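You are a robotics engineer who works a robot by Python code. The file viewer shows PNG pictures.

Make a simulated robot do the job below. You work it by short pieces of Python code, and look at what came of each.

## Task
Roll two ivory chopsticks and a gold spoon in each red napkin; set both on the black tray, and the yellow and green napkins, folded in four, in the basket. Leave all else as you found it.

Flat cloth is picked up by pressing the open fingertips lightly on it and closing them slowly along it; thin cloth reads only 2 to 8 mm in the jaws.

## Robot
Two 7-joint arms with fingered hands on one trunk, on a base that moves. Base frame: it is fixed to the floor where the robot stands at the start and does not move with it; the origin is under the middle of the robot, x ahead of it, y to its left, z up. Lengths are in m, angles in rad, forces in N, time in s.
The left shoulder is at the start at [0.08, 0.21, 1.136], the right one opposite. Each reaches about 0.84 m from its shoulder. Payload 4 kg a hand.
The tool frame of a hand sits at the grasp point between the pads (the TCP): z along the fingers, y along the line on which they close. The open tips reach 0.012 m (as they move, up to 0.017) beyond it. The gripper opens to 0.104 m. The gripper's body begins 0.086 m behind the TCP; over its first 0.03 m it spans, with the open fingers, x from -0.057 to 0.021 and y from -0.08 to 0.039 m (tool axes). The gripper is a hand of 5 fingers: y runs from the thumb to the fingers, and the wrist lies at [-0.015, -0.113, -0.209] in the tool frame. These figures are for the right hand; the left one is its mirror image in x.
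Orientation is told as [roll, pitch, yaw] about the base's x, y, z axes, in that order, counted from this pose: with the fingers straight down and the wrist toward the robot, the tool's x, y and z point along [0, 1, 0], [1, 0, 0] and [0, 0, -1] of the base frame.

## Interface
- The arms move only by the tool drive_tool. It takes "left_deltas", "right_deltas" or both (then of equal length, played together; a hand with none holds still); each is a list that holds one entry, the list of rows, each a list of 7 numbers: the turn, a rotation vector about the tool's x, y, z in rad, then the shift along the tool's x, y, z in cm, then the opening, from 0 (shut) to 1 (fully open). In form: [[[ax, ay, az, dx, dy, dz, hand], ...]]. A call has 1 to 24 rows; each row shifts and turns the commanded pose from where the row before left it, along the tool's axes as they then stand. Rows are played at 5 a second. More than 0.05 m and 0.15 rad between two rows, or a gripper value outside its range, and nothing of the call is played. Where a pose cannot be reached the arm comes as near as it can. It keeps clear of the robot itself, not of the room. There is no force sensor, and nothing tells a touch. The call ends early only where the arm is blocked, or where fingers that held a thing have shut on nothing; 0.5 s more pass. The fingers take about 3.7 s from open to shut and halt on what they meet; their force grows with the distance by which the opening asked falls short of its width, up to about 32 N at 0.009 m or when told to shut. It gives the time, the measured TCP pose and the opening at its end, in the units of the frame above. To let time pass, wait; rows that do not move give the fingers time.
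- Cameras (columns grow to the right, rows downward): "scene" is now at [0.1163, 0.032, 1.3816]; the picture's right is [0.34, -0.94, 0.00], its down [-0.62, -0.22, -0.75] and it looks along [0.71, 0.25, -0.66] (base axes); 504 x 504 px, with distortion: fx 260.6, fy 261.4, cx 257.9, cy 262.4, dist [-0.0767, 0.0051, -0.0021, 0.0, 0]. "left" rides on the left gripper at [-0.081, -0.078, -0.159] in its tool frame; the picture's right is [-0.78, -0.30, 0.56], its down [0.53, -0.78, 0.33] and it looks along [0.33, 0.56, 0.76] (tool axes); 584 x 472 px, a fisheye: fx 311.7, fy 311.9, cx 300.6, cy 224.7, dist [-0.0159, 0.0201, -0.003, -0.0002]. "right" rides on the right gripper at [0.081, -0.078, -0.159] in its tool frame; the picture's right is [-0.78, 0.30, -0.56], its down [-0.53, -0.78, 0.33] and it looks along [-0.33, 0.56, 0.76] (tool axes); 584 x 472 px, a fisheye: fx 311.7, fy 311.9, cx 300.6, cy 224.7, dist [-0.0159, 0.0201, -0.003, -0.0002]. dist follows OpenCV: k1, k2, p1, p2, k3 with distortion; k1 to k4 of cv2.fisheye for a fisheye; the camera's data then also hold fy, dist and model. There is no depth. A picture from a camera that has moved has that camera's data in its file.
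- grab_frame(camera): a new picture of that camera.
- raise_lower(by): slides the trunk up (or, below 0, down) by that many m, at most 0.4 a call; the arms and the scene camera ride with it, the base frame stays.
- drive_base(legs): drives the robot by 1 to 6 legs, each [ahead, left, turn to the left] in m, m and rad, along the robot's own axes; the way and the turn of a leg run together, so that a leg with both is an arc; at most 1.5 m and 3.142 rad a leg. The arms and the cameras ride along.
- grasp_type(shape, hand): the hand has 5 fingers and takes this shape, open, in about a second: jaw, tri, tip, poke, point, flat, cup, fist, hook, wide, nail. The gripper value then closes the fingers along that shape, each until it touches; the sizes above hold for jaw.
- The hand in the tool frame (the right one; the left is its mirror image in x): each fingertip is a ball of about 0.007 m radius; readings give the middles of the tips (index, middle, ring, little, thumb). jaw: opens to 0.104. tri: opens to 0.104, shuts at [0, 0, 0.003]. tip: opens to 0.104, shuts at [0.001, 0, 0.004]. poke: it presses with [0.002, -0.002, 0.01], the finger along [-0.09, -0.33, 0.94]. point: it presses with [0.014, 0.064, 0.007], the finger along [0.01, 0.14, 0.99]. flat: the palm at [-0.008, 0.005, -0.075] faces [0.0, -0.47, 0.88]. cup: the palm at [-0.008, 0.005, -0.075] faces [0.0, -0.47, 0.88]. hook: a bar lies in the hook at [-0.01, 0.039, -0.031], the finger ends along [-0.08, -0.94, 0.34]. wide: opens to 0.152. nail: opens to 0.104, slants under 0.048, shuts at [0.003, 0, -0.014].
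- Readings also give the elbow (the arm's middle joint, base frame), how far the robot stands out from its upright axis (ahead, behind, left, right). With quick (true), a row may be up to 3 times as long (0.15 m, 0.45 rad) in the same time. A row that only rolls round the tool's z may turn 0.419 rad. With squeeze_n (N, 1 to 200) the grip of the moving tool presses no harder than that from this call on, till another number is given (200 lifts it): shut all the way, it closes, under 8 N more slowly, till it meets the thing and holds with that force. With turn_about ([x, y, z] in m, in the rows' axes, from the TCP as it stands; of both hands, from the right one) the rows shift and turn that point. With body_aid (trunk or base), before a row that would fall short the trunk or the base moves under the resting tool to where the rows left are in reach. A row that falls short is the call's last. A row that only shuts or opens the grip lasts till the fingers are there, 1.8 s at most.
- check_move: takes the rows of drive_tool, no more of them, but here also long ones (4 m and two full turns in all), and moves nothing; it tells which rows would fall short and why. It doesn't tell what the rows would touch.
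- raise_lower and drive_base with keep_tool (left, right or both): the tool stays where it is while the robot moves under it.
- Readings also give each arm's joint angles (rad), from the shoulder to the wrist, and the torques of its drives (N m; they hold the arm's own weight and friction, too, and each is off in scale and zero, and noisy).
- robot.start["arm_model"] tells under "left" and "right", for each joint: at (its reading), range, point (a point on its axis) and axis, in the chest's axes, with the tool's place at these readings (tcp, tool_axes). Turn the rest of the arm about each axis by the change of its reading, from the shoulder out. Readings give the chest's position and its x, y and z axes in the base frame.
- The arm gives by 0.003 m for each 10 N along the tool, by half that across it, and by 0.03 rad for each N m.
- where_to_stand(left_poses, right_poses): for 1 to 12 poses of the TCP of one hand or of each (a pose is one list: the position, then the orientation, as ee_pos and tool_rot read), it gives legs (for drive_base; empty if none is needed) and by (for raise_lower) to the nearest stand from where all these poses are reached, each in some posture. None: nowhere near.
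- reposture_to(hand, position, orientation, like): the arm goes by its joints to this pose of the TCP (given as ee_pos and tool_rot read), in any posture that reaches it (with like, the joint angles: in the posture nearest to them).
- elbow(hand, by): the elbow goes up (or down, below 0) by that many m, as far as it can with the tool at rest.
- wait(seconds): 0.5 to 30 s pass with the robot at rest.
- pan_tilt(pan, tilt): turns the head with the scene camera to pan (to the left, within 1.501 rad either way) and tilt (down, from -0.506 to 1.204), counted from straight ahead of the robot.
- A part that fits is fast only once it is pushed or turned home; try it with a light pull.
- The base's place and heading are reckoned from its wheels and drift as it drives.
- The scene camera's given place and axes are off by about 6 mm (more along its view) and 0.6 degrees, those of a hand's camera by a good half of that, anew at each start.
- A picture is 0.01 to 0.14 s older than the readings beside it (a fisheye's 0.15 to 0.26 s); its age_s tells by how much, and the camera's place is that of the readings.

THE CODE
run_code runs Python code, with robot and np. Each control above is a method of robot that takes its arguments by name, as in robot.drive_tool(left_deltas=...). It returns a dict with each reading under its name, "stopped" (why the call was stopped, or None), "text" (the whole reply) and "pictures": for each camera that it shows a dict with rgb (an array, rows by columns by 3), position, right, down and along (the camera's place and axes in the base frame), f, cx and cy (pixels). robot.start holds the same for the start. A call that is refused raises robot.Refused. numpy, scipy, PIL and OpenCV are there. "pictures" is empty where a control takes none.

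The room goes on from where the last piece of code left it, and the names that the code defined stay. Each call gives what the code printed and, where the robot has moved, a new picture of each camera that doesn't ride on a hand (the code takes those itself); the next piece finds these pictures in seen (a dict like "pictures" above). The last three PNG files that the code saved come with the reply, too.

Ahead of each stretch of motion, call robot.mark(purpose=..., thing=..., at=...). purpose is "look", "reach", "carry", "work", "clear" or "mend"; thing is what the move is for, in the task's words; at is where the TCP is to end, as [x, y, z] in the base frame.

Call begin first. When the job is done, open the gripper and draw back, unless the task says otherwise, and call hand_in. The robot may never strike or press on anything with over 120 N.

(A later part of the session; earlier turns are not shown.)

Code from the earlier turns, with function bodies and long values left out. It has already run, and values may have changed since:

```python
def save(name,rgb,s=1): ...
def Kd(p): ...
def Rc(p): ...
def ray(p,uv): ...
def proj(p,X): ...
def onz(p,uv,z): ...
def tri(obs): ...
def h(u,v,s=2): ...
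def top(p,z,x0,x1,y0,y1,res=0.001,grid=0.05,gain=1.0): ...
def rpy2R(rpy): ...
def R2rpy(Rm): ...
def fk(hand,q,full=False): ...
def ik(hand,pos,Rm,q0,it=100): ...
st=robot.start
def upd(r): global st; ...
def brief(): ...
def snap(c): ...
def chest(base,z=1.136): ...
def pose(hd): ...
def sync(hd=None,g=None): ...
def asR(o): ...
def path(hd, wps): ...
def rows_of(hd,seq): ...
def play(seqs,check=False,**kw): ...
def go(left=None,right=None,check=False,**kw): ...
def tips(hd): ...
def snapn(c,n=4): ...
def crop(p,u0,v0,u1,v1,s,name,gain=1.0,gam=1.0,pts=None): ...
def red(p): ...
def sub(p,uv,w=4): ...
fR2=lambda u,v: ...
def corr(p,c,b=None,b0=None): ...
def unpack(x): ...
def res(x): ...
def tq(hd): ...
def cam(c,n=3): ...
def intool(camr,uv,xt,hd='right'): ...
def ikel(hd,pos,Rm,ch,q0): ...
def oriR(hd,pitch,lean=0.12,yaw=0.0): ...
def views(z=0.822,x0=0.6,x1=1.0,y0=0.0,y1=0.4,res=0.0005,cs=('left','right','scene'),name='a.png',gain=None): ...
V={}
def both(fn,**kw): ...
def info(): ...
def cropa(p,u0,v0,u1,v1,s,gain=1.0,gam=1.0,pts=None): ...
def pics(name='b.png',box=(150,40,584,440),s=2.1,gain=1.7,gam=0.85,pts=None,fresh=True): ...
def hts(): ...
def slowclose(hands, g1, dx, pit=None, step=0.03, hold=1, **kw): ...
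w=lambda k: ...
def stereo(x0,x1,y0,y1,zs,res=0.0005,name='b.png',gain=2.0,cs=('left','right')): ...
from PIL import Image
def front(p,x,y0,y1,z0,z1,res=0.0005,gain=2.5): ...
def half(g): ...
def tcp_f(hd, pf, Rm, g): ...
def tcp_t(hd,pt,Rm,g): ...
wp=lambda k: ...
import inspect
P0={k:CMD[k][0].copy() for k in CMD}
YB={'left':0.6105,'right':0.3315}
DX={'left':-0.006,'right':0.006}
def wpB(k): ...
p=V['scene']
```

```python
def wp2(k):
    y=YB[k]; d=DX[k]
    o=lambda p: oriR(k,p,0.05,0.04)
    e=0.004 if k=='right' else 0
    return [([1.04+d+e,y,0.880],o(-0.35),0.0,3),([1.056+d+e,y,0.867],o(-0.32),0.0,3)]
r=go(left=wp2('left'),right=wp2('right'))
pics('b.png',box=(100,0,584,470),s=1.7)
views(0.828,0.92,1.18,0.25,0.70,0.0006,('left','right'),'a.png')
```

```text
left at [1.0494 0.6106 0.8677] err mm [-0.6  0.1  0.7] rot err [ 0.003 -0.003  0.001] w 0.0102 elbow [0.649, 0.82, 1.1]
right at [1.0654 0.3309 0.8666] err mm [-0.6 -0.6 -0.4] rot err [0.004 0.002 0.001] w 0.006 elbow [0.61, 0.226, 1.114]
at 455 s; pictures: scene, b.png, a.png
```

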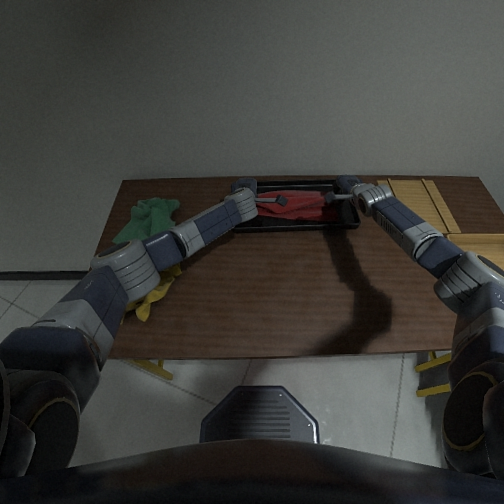

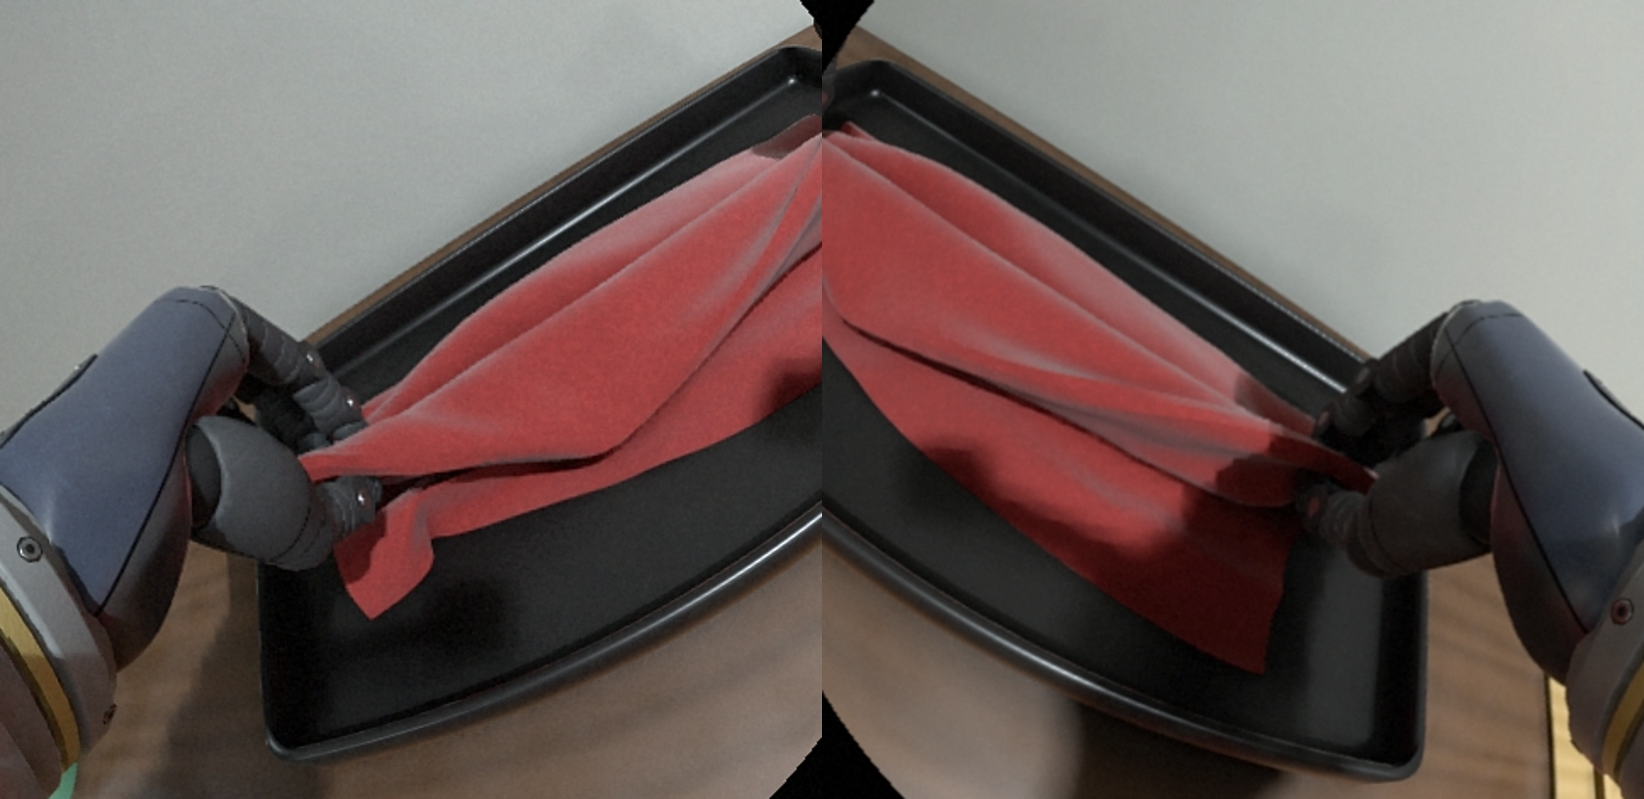

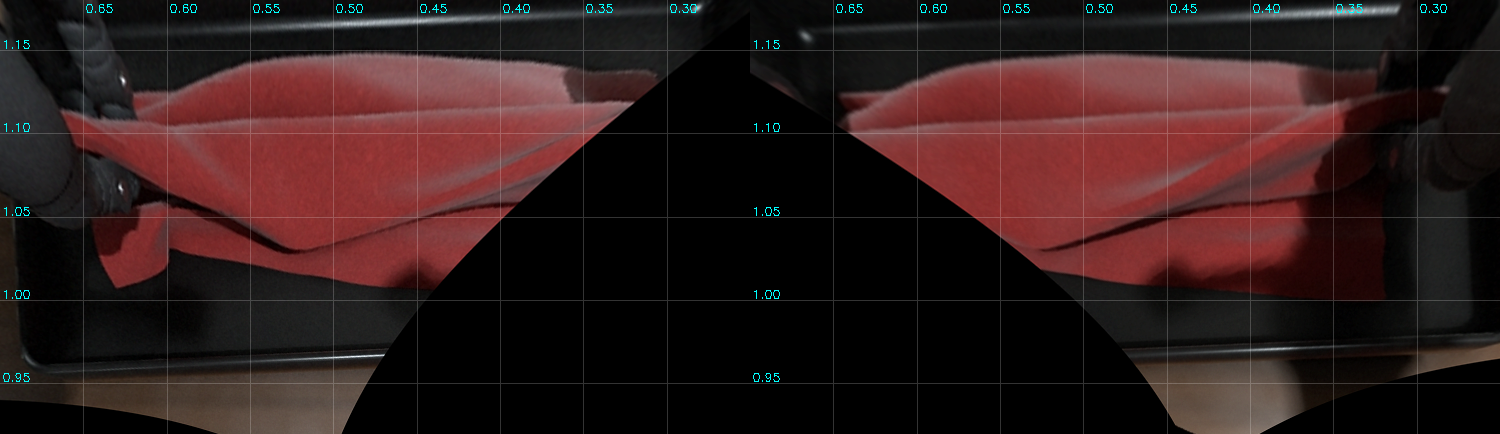

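```python
def wp3(k):
    y=YB[k]; d=DX[k]
    o=lambda p: oriR(k,p,0.05,0.04)
    return [([1.046+d,y,0.864],o(-0.32),0.0,3),([1.028+d,y,0.857],o(-0.32),0.0,3),([1.018+d,y,0.849],o(-0.32),0.0,3)]
r=go(left=wp3('left'),right=wp3('right'))
pics('b.png',box=(100,0,584,470),s=1.7)
views(0.83,0.92,1.18,0.25,0.70,0.0006,('left','right'),'a.png')
info()
```

```text
left at [1.0107 0.6115 0.8496] err mm [-1.3  1.   0.6] rot err [ 0.003 -0.003  0.001] w 0.0102 elbow [0.63, 0.842, 1.078]
right at [1.0231 0.3313 0.8487] err mm [-0.9 -0.2 -0.3] rot err [0.004 0.002 0.001] w 0.006 elbow [0.568, 0.211, 1.08]
left tq [ 0.5  15.21  3.38  3.38 -0.71  0.09  0.16] tips [[11.7, 4.2], [12.4, 3.7], [8.3, -0.5], [-7.8, 0.4]]
right tq [ 0.35 12.    2.65  3.78 -0.33  1.07  0.28] tips [[9.9, 4.0], [11.5, 3.4], [5.1, -0.2], [-6.6, 0.6]]
tilt [0.0034, -0.0008, 1.0] t 456.9
at 457 s; pictures: scene, b.png, a.png
```

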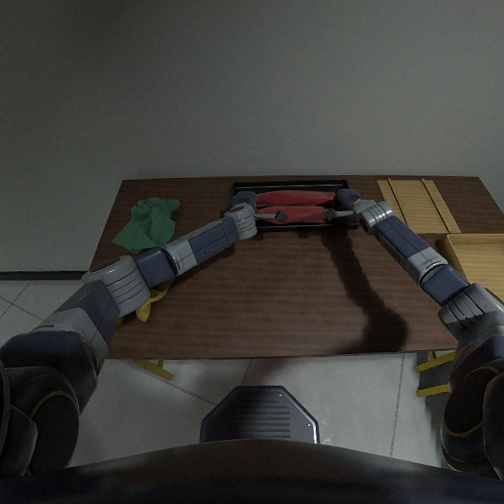

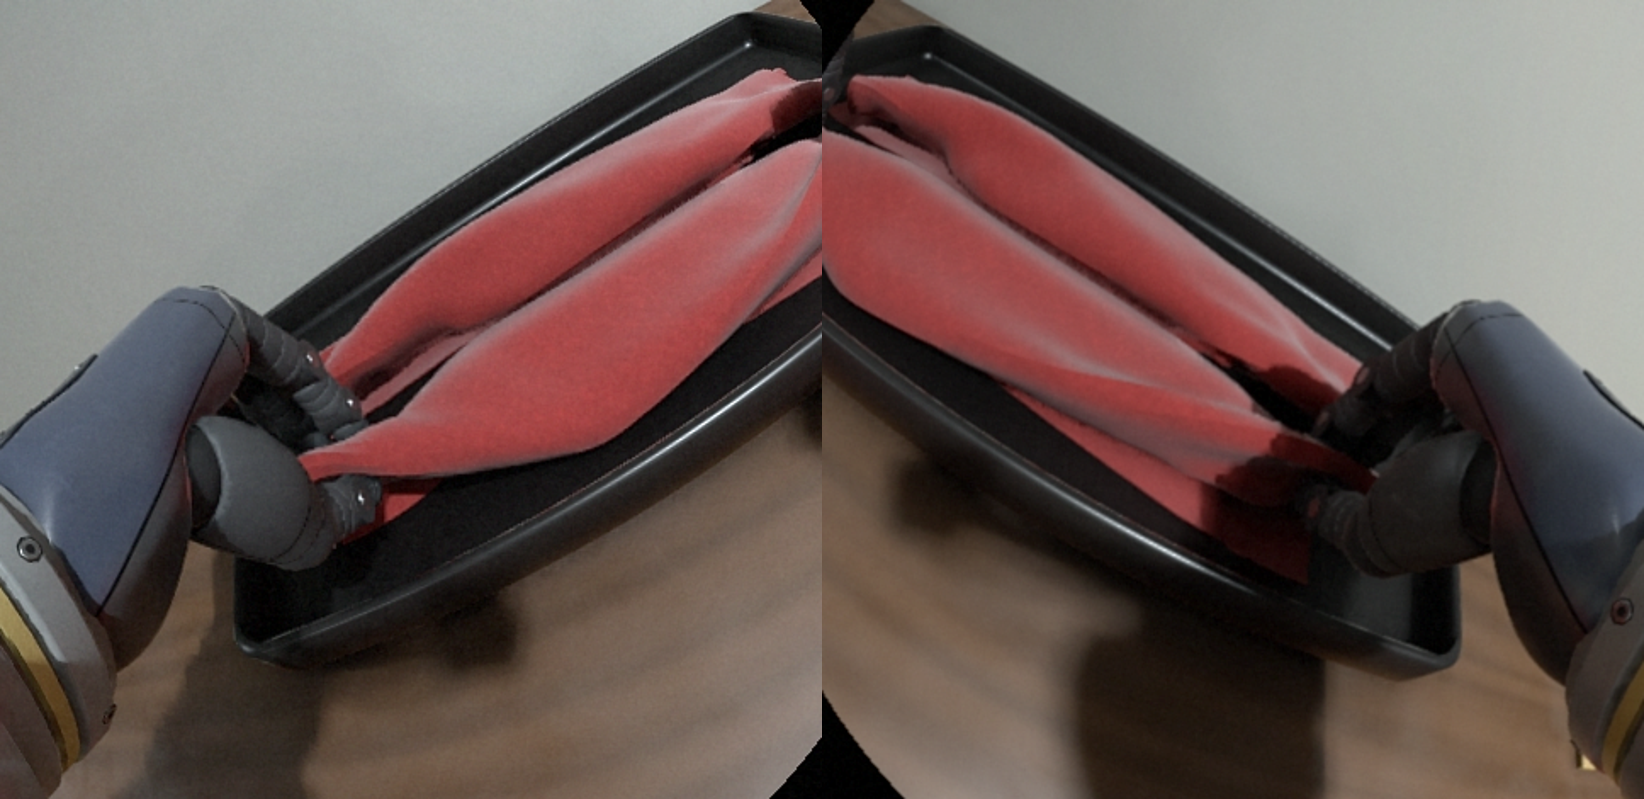

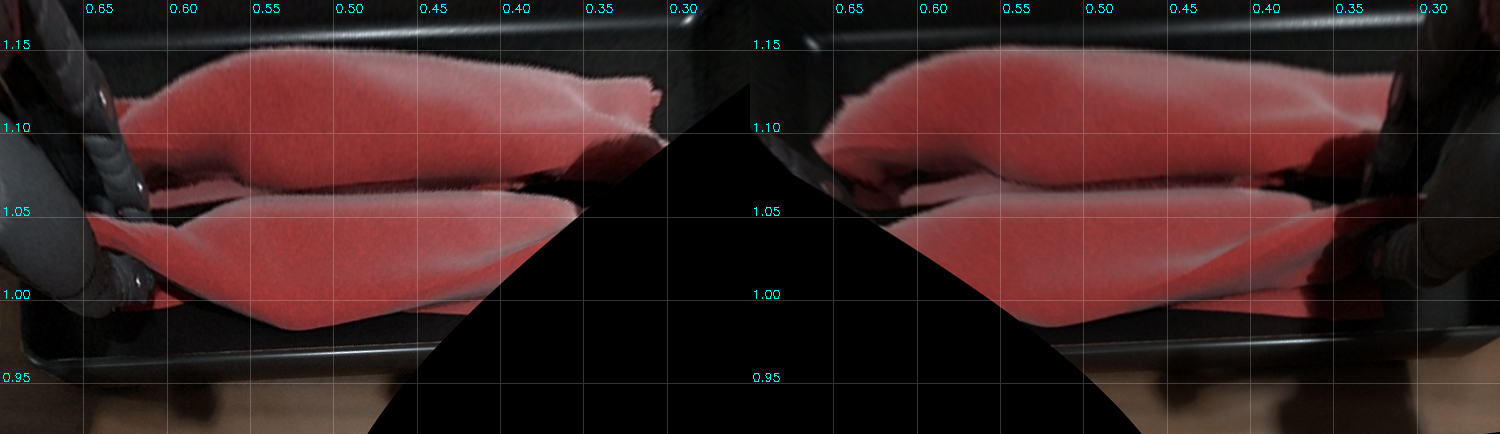

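```python
robot.mark(purpose='clear',thing='second red napkin roll',at=[0.97,0.63,0.95])
def wp4(k):
    y=YB[k]; d=DX[k]
    o=lambda p: oriR(k,p,0.05,0.04)
    return [([1.019+d,y,0.846],o(-0.28),0.12,2),([1.021+d,y,0.847],o(-0.22),0.30,4),([1.021+d,y,0.851],o(-0.2),0.32,2),([1.018+d,y,0.885],o(-0.2),0.34,4)]
r=go(left=wp4('left'),right=wp4('right'))
pics('b.png',box=(100,0,584,470),s=1.7)
views(0.83,0.92,1.18,0.25,0.70,0.0006,('left','right'),'a.png')
info()
```

```text
left at [1.0111 0.612  0.886 ] err mm [-0.9  1.5  1. ] rot err [ 0.005 -0.006  0.003] w 0.0357 elbow [0.644, 0.845, 1.099]
right at [1.0228 0.3318 0.8852] err mm [-1.2  0.3  0.2] rot err [-0.001 -0.001 -0.   ] w 0.0357 elbow [0.589, 0.198, 1.116]
left tq [-0.21 16.18  3.85  3.01 -0.54  0.41  0.14] tips [[24.3, 4.3], [24.4, 4.3], [25.4, -0.6], [-25.0, 3.7]]
right tq [ 0.01 12.89  2.67  2.62 -0.26  1.13  0.21] tips [[23.6, 4.5], [25.4, 4.3], [24.7, 0.7], [-24.9, 3.6]]
tilt [0.0035, -0.0007, 1.0] t 459.9
at 460 s; pictures: scene, b.png, a.png
```

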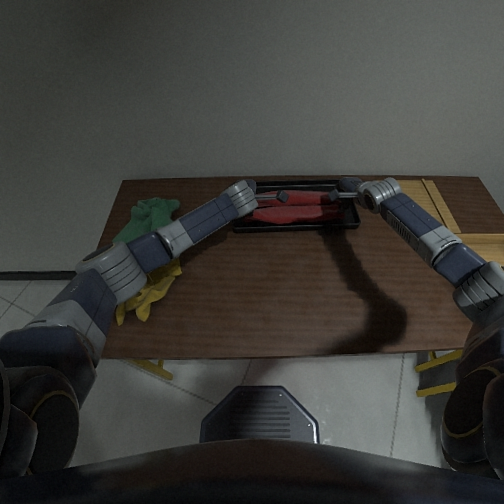

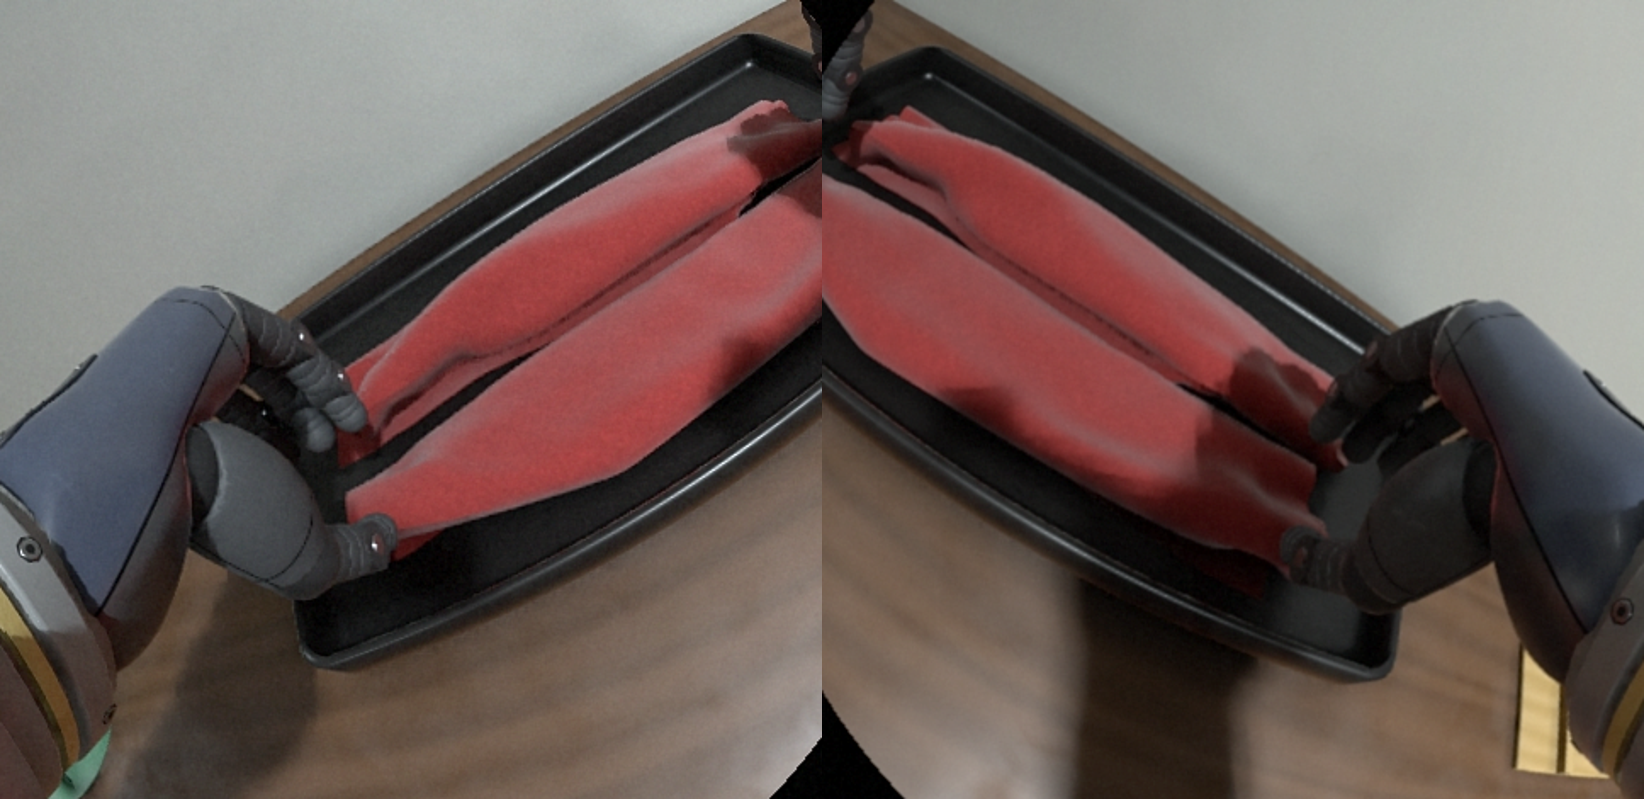

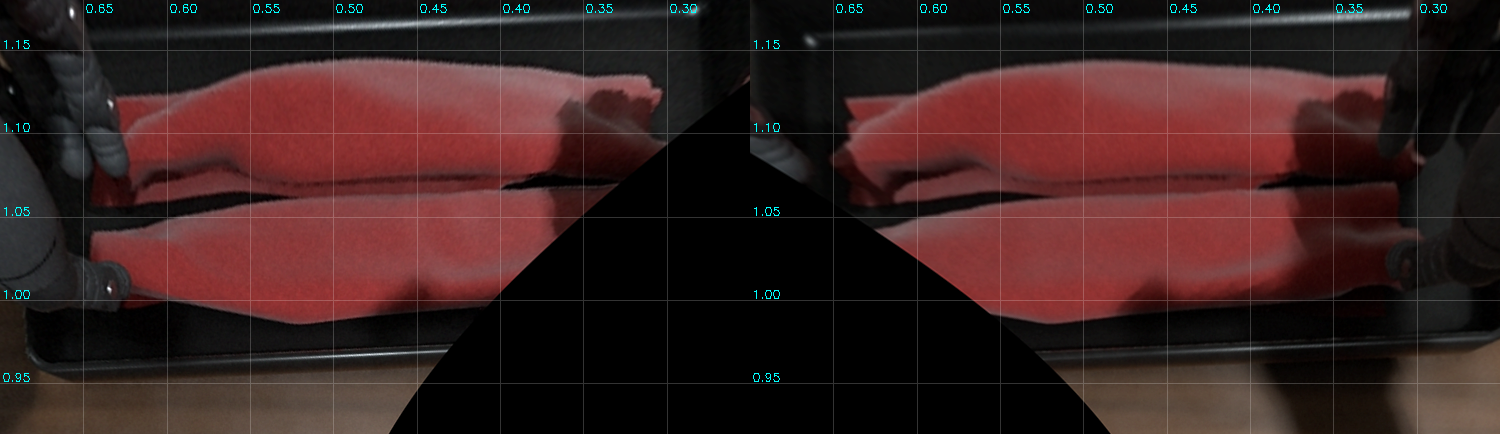

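```python
print(st['text'][:2500])
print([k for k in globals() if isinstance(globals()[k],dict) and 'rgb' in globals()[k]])
p=robot.start['pictures']['scene']
Image.fromarray(top(p,0.826,0.58,1.18,0.72,1.16,0.0005,0.05,2.2)).save('a.png')
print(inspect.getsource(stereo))
```

```text
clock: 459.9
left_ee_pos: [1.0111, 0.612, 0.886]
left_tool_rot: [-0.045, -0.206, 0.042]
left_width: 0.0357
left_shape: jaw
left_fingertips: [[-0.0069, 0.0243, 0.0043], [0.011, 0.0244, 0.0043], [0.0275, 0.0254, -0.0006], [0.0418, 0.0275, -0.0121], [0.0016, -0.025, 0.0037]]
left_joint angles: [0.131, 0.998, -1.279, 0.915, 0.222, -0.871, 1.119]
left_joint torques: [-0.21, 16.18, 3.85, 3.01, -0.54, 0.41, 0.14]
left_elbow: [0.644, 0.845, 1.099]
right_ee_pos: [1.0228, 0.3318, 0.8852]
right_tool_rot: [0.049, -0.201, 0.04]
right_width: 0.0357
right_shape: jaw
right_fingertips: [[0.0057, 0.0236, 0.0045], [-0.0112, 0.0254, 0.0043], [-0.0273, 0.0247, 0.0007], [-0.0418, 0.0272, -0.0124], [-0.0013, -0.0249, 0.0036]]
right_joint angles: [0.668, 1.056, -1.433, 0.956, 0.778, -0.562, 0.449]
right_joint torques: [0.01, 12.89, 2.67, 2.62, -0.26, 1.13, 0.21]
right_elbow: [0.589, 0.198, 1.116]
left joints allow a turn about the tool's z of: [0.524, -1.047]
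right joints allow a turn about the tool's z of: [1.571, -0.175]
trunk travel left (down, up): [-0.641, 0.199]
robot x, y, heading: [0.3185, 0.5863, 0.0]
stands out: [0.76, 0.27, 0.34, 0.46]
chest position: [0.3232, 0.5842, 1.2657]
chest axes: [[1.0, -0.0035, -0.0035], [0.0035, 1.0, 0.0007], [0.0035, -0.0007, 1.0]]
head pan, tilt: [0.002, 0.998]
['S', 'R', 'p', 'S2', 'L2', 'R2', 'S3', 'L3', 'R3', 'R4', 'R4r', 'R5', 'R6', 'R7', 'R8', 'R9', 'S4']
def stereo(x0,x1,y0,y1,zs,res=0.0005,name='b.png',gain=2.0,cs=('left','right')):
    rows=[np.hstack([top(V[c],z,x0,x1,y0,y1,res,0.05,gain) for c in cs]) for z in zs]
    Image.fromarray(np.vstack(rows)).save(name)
at 460 s; pictures: a.png
```

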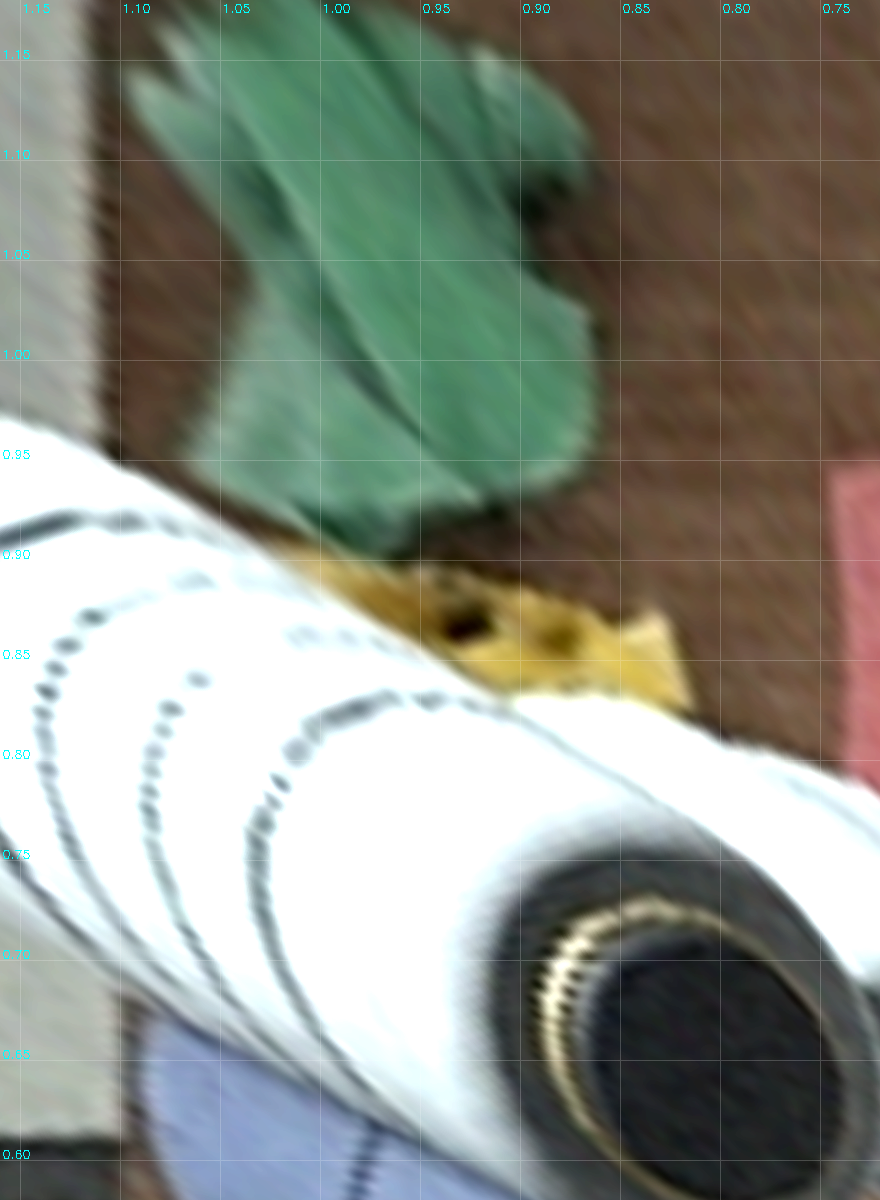

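```python
robot.mark(purpose='reach',thing='yellow napkin',at=[0.76,1.06,0.97])
wl=[([0.99,0.625,0.93],oriR('left',-0.2,0.07,0.03),0.38,3),([0.76,0.765,0.97],oriR('left',0.0,0.12,0.0),0.5,9)]
wr=[([1.0,0.335,0.93],oriR('right',-0.2,0.07,0.03),0.38,3),([0.76,0.445,0.97],oriR('right',0.0,0.12,0.0),0.5,9)]
r=go(left=wl,right=wr)
r=upd(robot.drive_base(legs=[[0,0.30,0]])); sync(); brief()
views(0.83,0.58,1.18,0.72,1.16,0.0008,('left','right','scene'),'a.png')
pics('b.png',box=(100,0,584,470),s=1.7)
```

```text
left at [0.7584 0.7657 0.9706] err mm [-1.6  0.7  0.6] rot err [ 0.001 -0.004 -0.004] w 0.051 elbow [0.453, 1.011, 1.064]
right at [0.7594 0.4449 0.9702] err mm [-0.6 -0.1  0.2] rot err [-0.003 -0.     0.002] w 0.051 elbow [0.5, 0.158, 1.085]
left [0.7611, 1.0676, 0.9703] [-0.12, -0.003, -0.005] w 0.051 q [1.241, 0.829, -1.595, 2.119, 0.531, -1.363, 0.78] elb [0.456, 1.312, 1.064]
right [0.7618, 0.7469, 0.97] [0.117, -0.002, 0.0] w 0.051 q [1.045, 0.915, -1.627, 2.103, 0.487, -1.388, 1.002] elb [0.502, 0.46, 1.084]
base [0.3207, 0.8831, -0.006] chest [0.3238, 0.8879, 1.2664] t 466.0
at 466 s; pictures: scene, a.png, b.png
```

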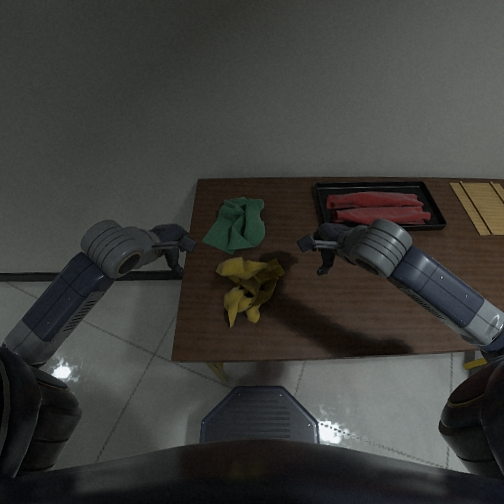

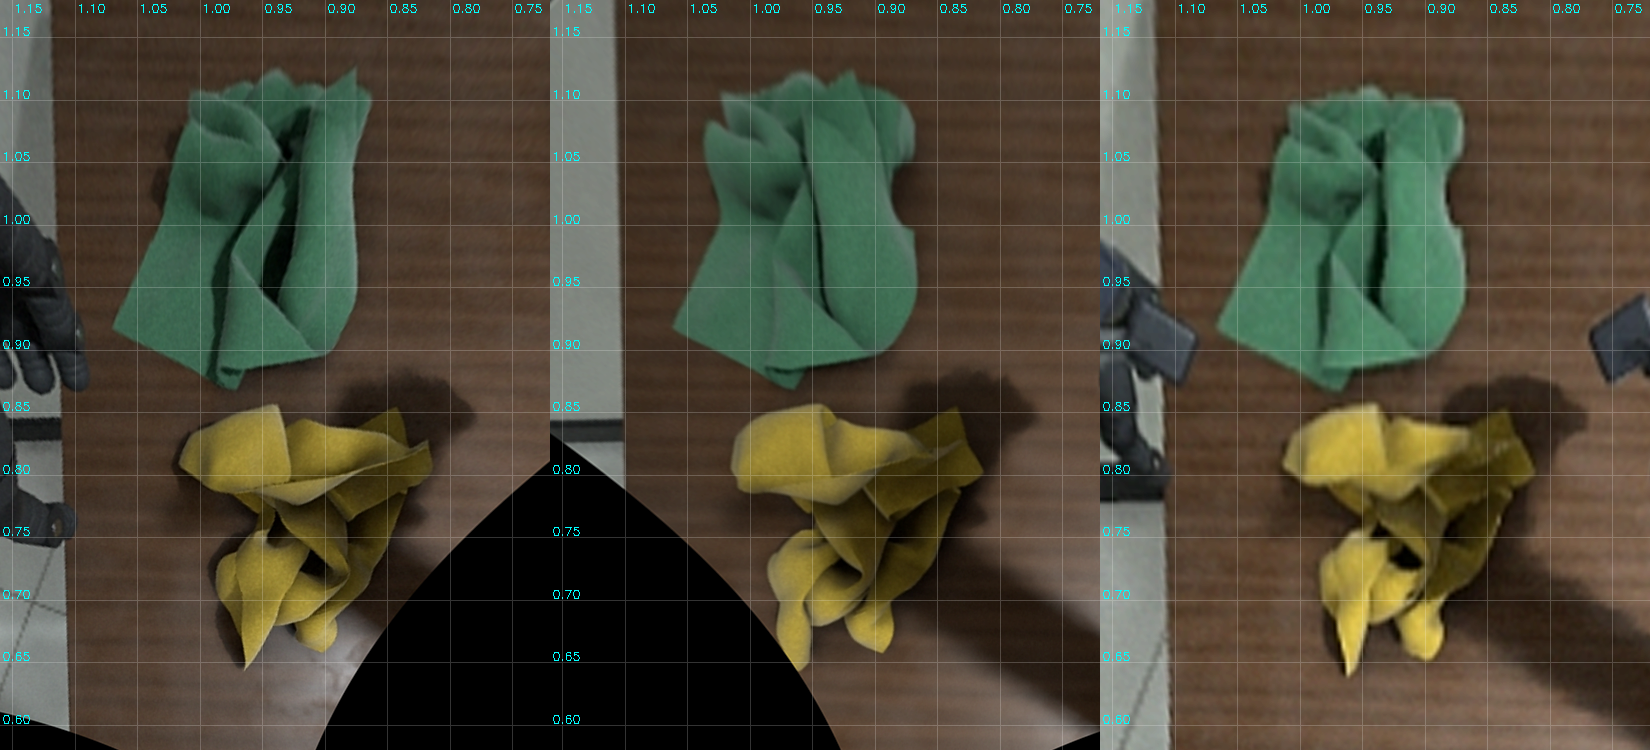

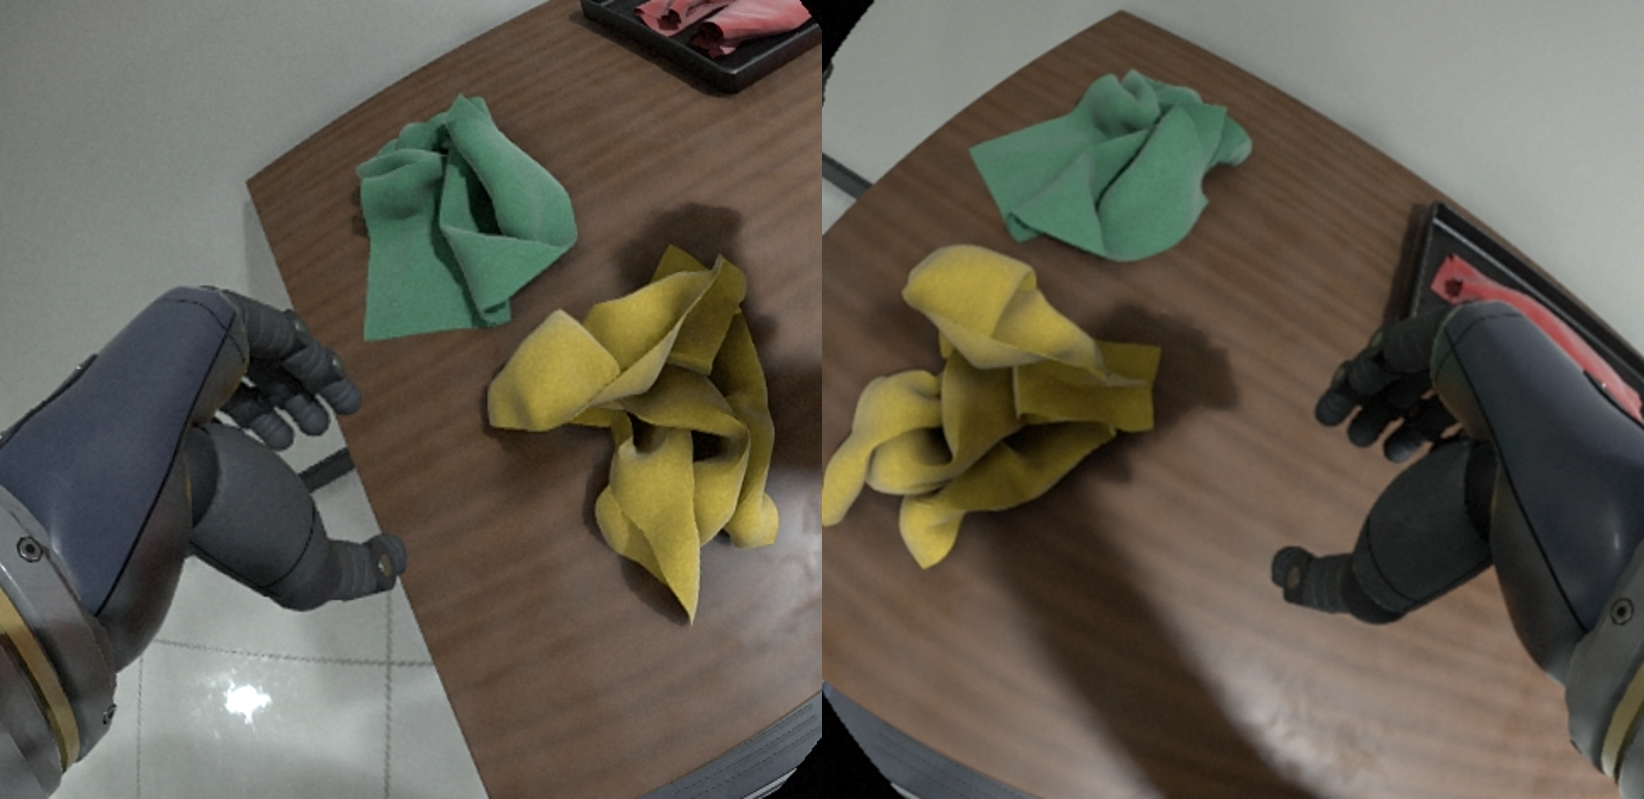

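```python
for c in ['left','right','scene']: V[c]=cam(c,8)
VY0=dict(V)
Image.fromarray(np.hstack([top(V[c],0.835,0.62,0.88,0.80,1.04,0.0003,0,g) for c,g in (('left',2.2),('right',2.3))])).save('a.png')
Image.fromarray(np.hstack([top(V[c],0.835,0.85,1.14,0.85,1.09,0.0003,0,g) for c,g in (('left',2.2),('right',2.3))])).save('b.png')
```

```text
at 466 s; pictures: a.png, b.png
```

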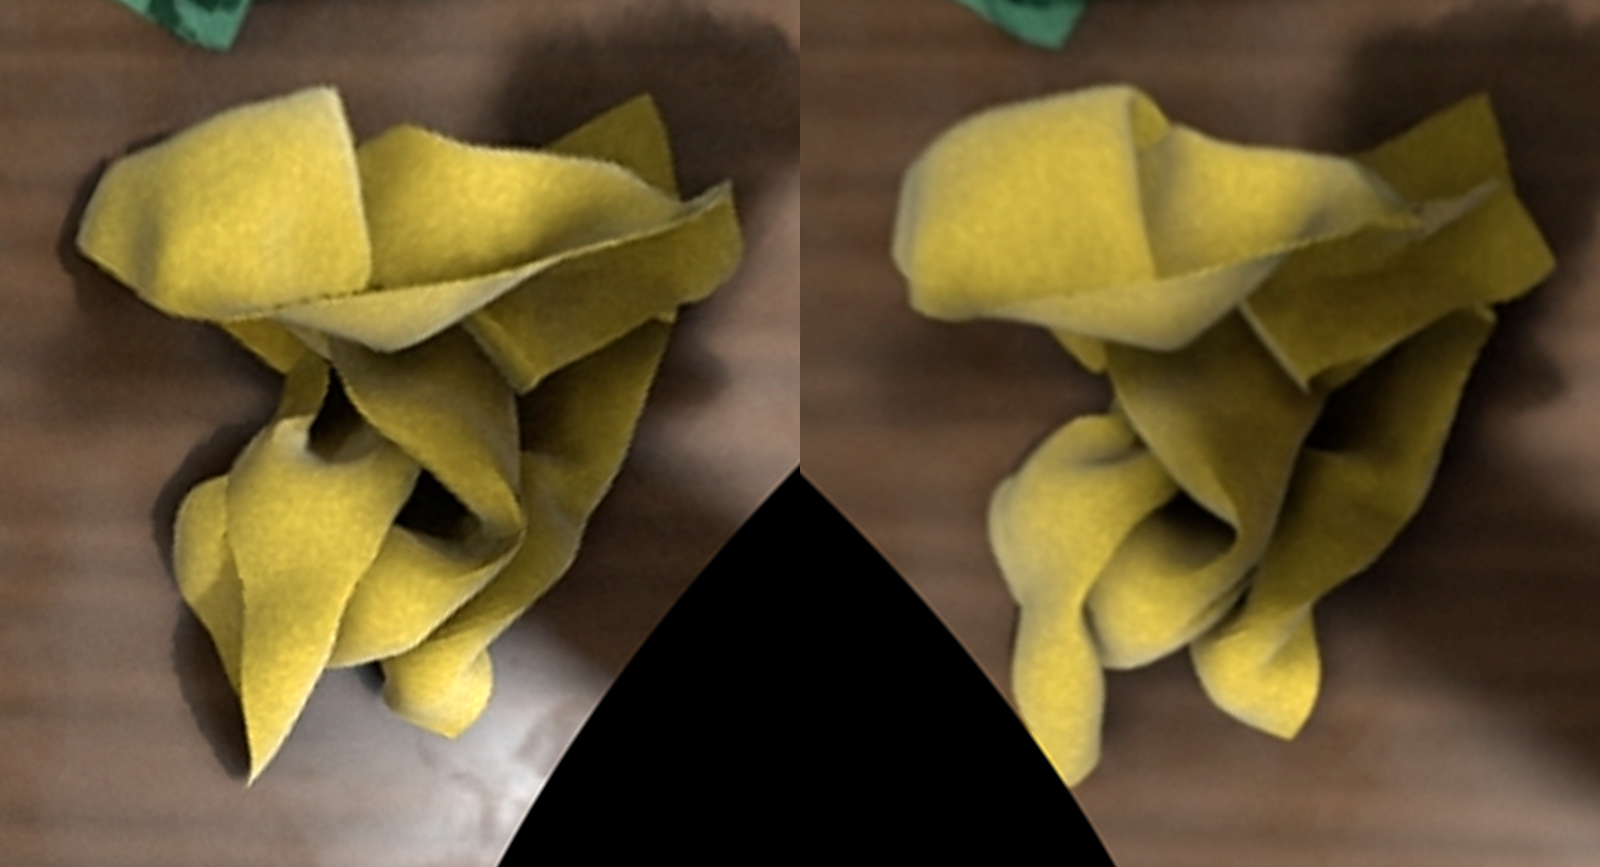

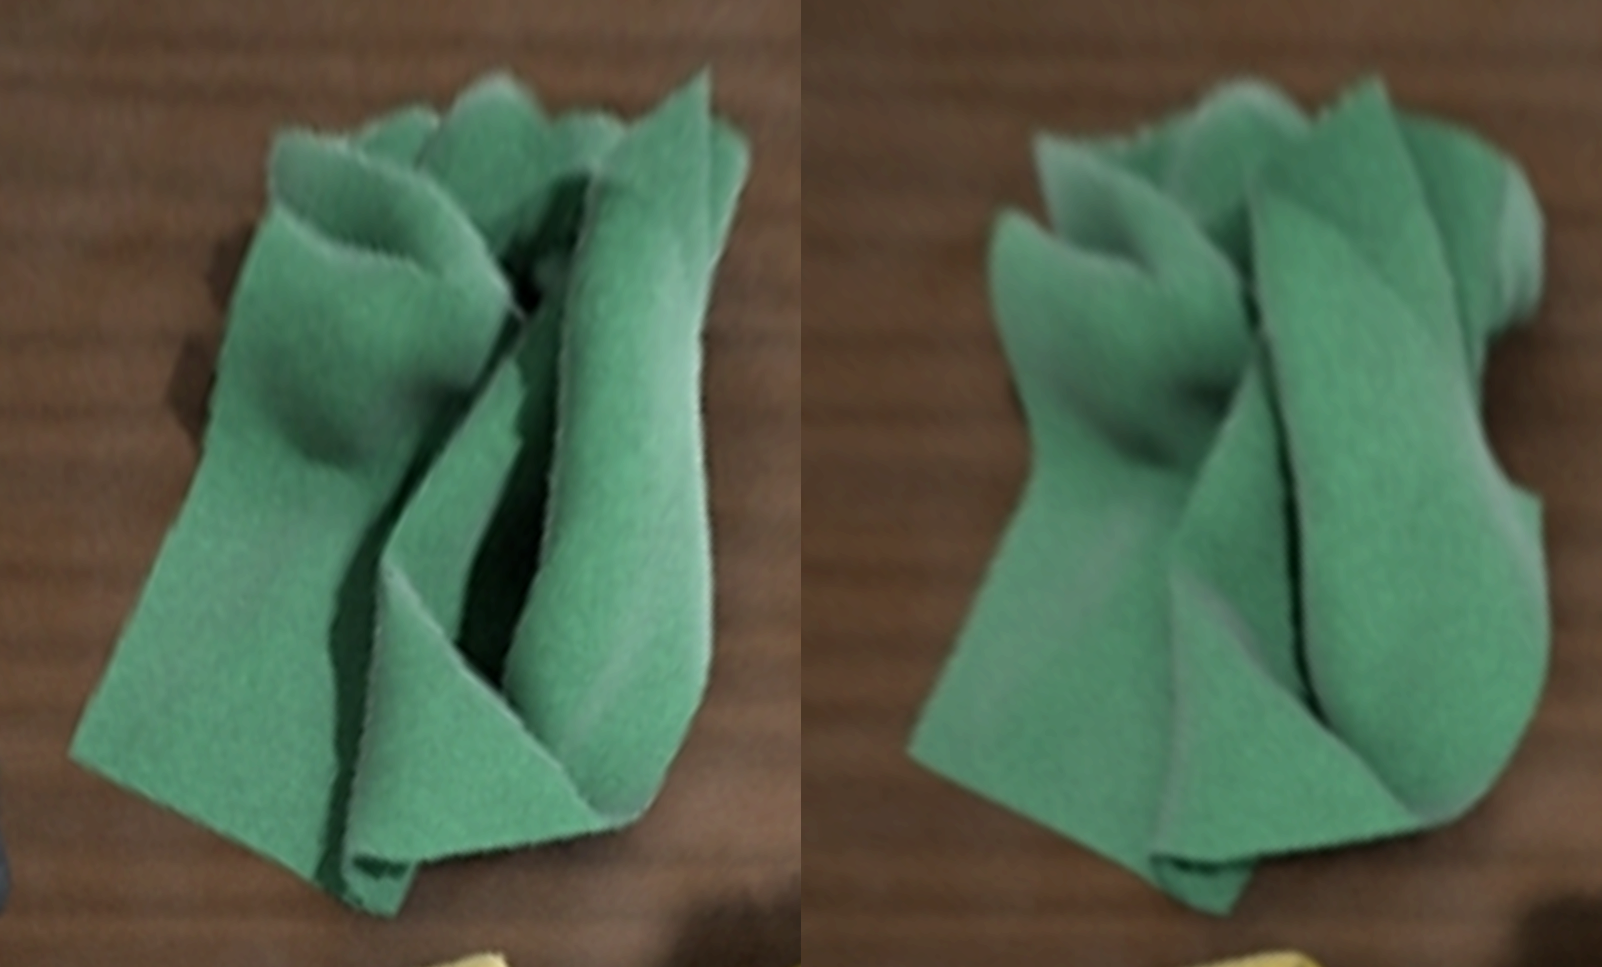

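```python
def o2w(px,z,x1,y1,res,off=0): return np.array([x1-px[1]*res,y1-(px[0]-off)*res,z])
def tri2(pa,A,pb,B):
    # A,B: world points on the rays of cameras pa,pb
    oa=np.array(pa['position']); ob=np.array(pb['position']); da=A-oa; da/=np.linalg.norm(da); db=B-ob; db/=np.linalg.norm(db)
    t=np.linalg.lstsq(np.c_[da,-db],ob-oa,rcond=None)[0]; a=oa+da*t[0]; b=ob+db*t[1]
    return np.round((a+b)/2,4),round(np.linalg.norm(a-b)*1000,1)
Yp={'Y1':((250,785),(1072,790)),'Y2':((648,93),(1483,93)),'Y3':((455,738),(1290,740)),'peak':((728,182),(1500,182)),'c':((742,250),(1555,265)),'d':((527,392),(1308,390)),'e':((672,315),(1493,315)),'f':((330,88),(1125,87)),'g':((370,285),(1155,275)),'h':((520,535),(1238,535)),'i':((275,420),(1075,418)),'j':((80,243),(895,250)),'k':((385,350),(1170,348))}
for k,(a,b) in Yp.items(): print(k,tri2(V['left'],o2w(a,0.835,0.88,1.04,0.0003),V['right'],o2w(b,0.835,0.88,1.04,0.0003,800)))
Gp={'G1':((70,752),(907,752)),'a':((395,915),(1228,912)),'b':((345,868),(1152,858)),'c':((630,820),(1450,820)),'d':((385,562),(1172,565)),'G2':((708,68),(1380,75)),'e':((592,175),(1252,180)),'f':((278,135),(1038,135)),'g':((275,205),(1003,208))}
for k,(a,b) in Gp.items(): print(k,tri2(V['left'],o2w(a,0.835,1.14,1.09,0.0003),V['right'],o2w(b,0.835,1.14,1.09,0.0003,801)))
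Image.fromarray(np.hstack([top(V[c],0.84,0.62,0.88,0.80,1.04,0.0004,0.02,g) for c,g in (('left',2.2),('right',2.3),('scene',3))])).save('a.png')
```

```text
Y1 (array([0.6425, 0.9635, 0.8243]), np.float64(1.7))
Y2 (array([0.8619, 0.8365, 0.8177]), np.float64(0.3))
Y3 (array([0.6571, 0.8977, 0.8177]), np.float64(0.8))
peak (array([0.8194, 0.8292, 0.8476]), np.float64(0.2))
c (array([0.8054, 0.8137, 0.8283]), np.float64(4.4))
d (array([0.7603, 0.8854, 0.8437]), np.float64(0.7))
e (array([0.789 , 0.8328, 0.8248]), np.float64(0.1))
f (array([0.8524, 0.9415, 0.8373]), np.float64(0.3))
g (array([0.7934, 0.9306, 0.8417]), np.float64(2.8))
h (array([0.715 , 0.8976, 0.8691]), np.float64(0.5))
i (array([0.7543, 0.9575, 0.8349]), np.float64(0.6))
j (array([0.8088, 1.0162, 0.8283]), np.float64(2.1))
k (array([0.7731, 0.9263, 0.8418]), np.float64(0.7))
G1 (array([0.9281, 1.0727, 0.8172]), np.float64(0.3))
a (array([0.8757, 0.9697, 0.8191]), np.float64(0.6))
b (array([0.8834, 0.9863, 0.8316]), np.float64(2.5))
c (array([0.9005, 0.8979, 0.8258]), np.float64(0.1))
d (array([0.9646, 0.9752, 0.8416]), np.float64(0.5))
G2 (array([1.0459, 0.8988, 0.8855]), np.float64(0.3))
e (array([1.0141, 0.929 , 0.8894]), np.float64(0.0))
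f (array([1.0746, 1.0065, 0.853 ]), np.float64(0.2))
g (array([1.0376, 1.0073, 0.8659]), np.float64(0.1))
at 466 s; pictures: a.png
```

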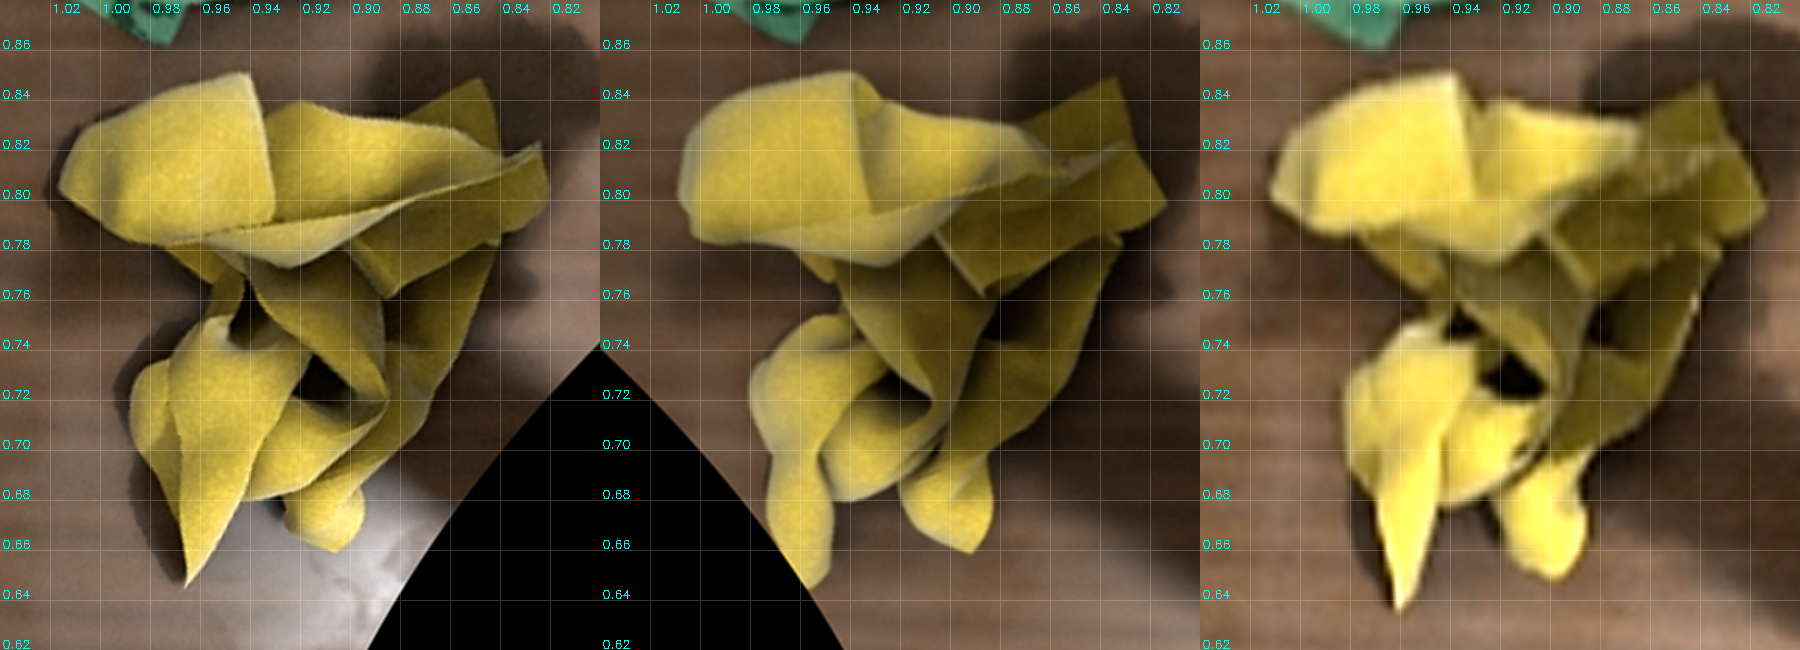

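```python
print(robot.start['arm_model']['right'])
gp=np.array([0.672,0.961,0.8335]); Rg=oriR('right',0.0,0.08,1.40)
r=go(right=[([0.70,0.90,0.93],oriR('right',0,0.1,0.9),0.36,8),(gp+[0,0,0.05],Rg,0.33,6),(gp,Rg,0.33,4),([0.72,0.90,1.05],oriR('right',-0.3,0.5,0.9),0,8),([0.78,0.80,1.30],oriR('right',-0.3,1.3,0.0),0,10)],
     left=[([0.78,1.12,0.99],oriR('left',0,0.9,0),0.5,10),([0.78,1.12,0.99],oriR('left',0,0.9,0),0.5,12),([0.78,1.0,0.98],oriR('left',0,1.4,0),0.5,10)],check=True)
```

```text
{'at': [-0.96272, 1.00164, 0.82973, 1.82858, -0.77632, -1.72002, -0.30281], 'range': [[-1.8675, 1.8675], [-1.15192, 2.16421], [-2.56563, 2.56563], [0.03491, 2.56563], [-2.86234, 2.86234], [-2.00713, 2.00713], [-3.00197, 3.00197]], 'point': [[0.0774, -0.2118, 0.07], [0.0776, -0.2117, 0.0], [0.121, -0.1494, -0.0484], [0.2061, -0.0015, -0.1725], [0.2562, -0.0427, -0.0989], [0.3913, -0.1031, 0.0415], [0.4336, -0.103, -0.0143]], 'axis': [[0.0021, 0.0015, -1.0], [0.8207, -0.5713, 0.0009], [0.4824, 0.6922, -0.5368], [0.3283, -0.711, -0.6218], [0.6622, -0.2961, 0.6883], [-0.2377, -0.9542, -0.1818], [0.6042, 0.0013, -0.7968]], 'slides': [False, False, False, False, False, False, False], 'tcp': [0.5054, -0.0878, -0.1674], 'tool_axes': [[0.0001, 1.0, 0.0017], [1.0, -0.0001, 0.003], [0.003, 0.0017, -1.0]]}
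every row is in reach
left fingertips at the last pose, as now bent (base frame): [[0.812, 0.994, 0.985], [0.813, 0.997, 0.969], [0.813, 1.004, 0.952], [0.815, 1.018, 0.941], [0.746, 0.996, 0.979]]
right fingertips at the last pose, as now bent (base frame): [[0.809, 0.805, 1.314], [0.815, 0.8, 1.298], [0.819, 0.792, 1.284], [0.824, 0.776, 1.273], [0.748, 0.802, 1.289]]
at 466 s; pictures: scene
```

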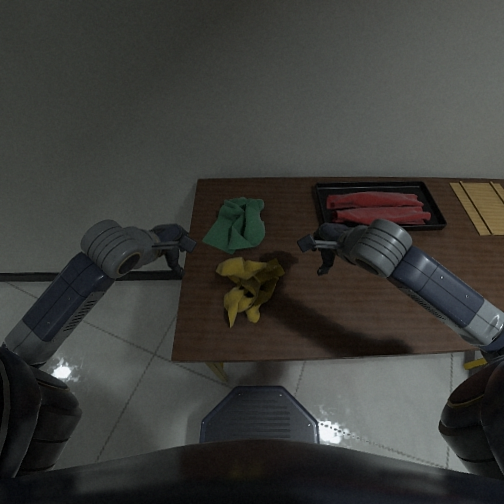

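```python
robot.mark(purpose='reach',thing='yellow napkin',at=[0.672,0.961,0.8335])
r=go(right=[([0.705,0.88,0.935],oriR('right',0,0.1,0.85),0.38,8),(gp+[0,0,0.05],Rg,0.33,7)],
     left=[([0.78,1.12,0.99],oriR('left',0,0.9,0),0.5,12)])
for c in ['left','right','scene']: V[c]=cam(c,5)
Image.fromarray(np.hstack([top(V[c],0.83,0.60,0.82,0.86,1.06,0.0004,0.02,g) for c,g in (('left',2.2),('right',2.3),('scene',3))])).save('a.png')
crop(V['right'],0,60,484,470,2.2,'b.png',1.8,0.85)
print(np.round(tips('right'),4))
```

```text
left at [0.7802 1.1198 0.9904] err mm [ 0.2 -0.2  0.4] rot err [-0.001 -0.     0.002] w 0.051 elbow [0.374, 1.283, 1.032]
right at [0.6721 0.9596 0.8838] err mm [ 0.1 -1.4  0.3] rot err [ 0.002 -0.002 -0.004] w 0.0342 elbow [0.623, 0.547, 1.112]
[[0.67   0.9845 0.8802]
 [0.6876 0.9827 0.8794]
 [0.7039 0.9789 0.8822]
 [0.7182 0.9779 0.8926]
 [0.6676 0.9353 0.8806]]
at 470 s; pictures: scene, a.png, b.png
```

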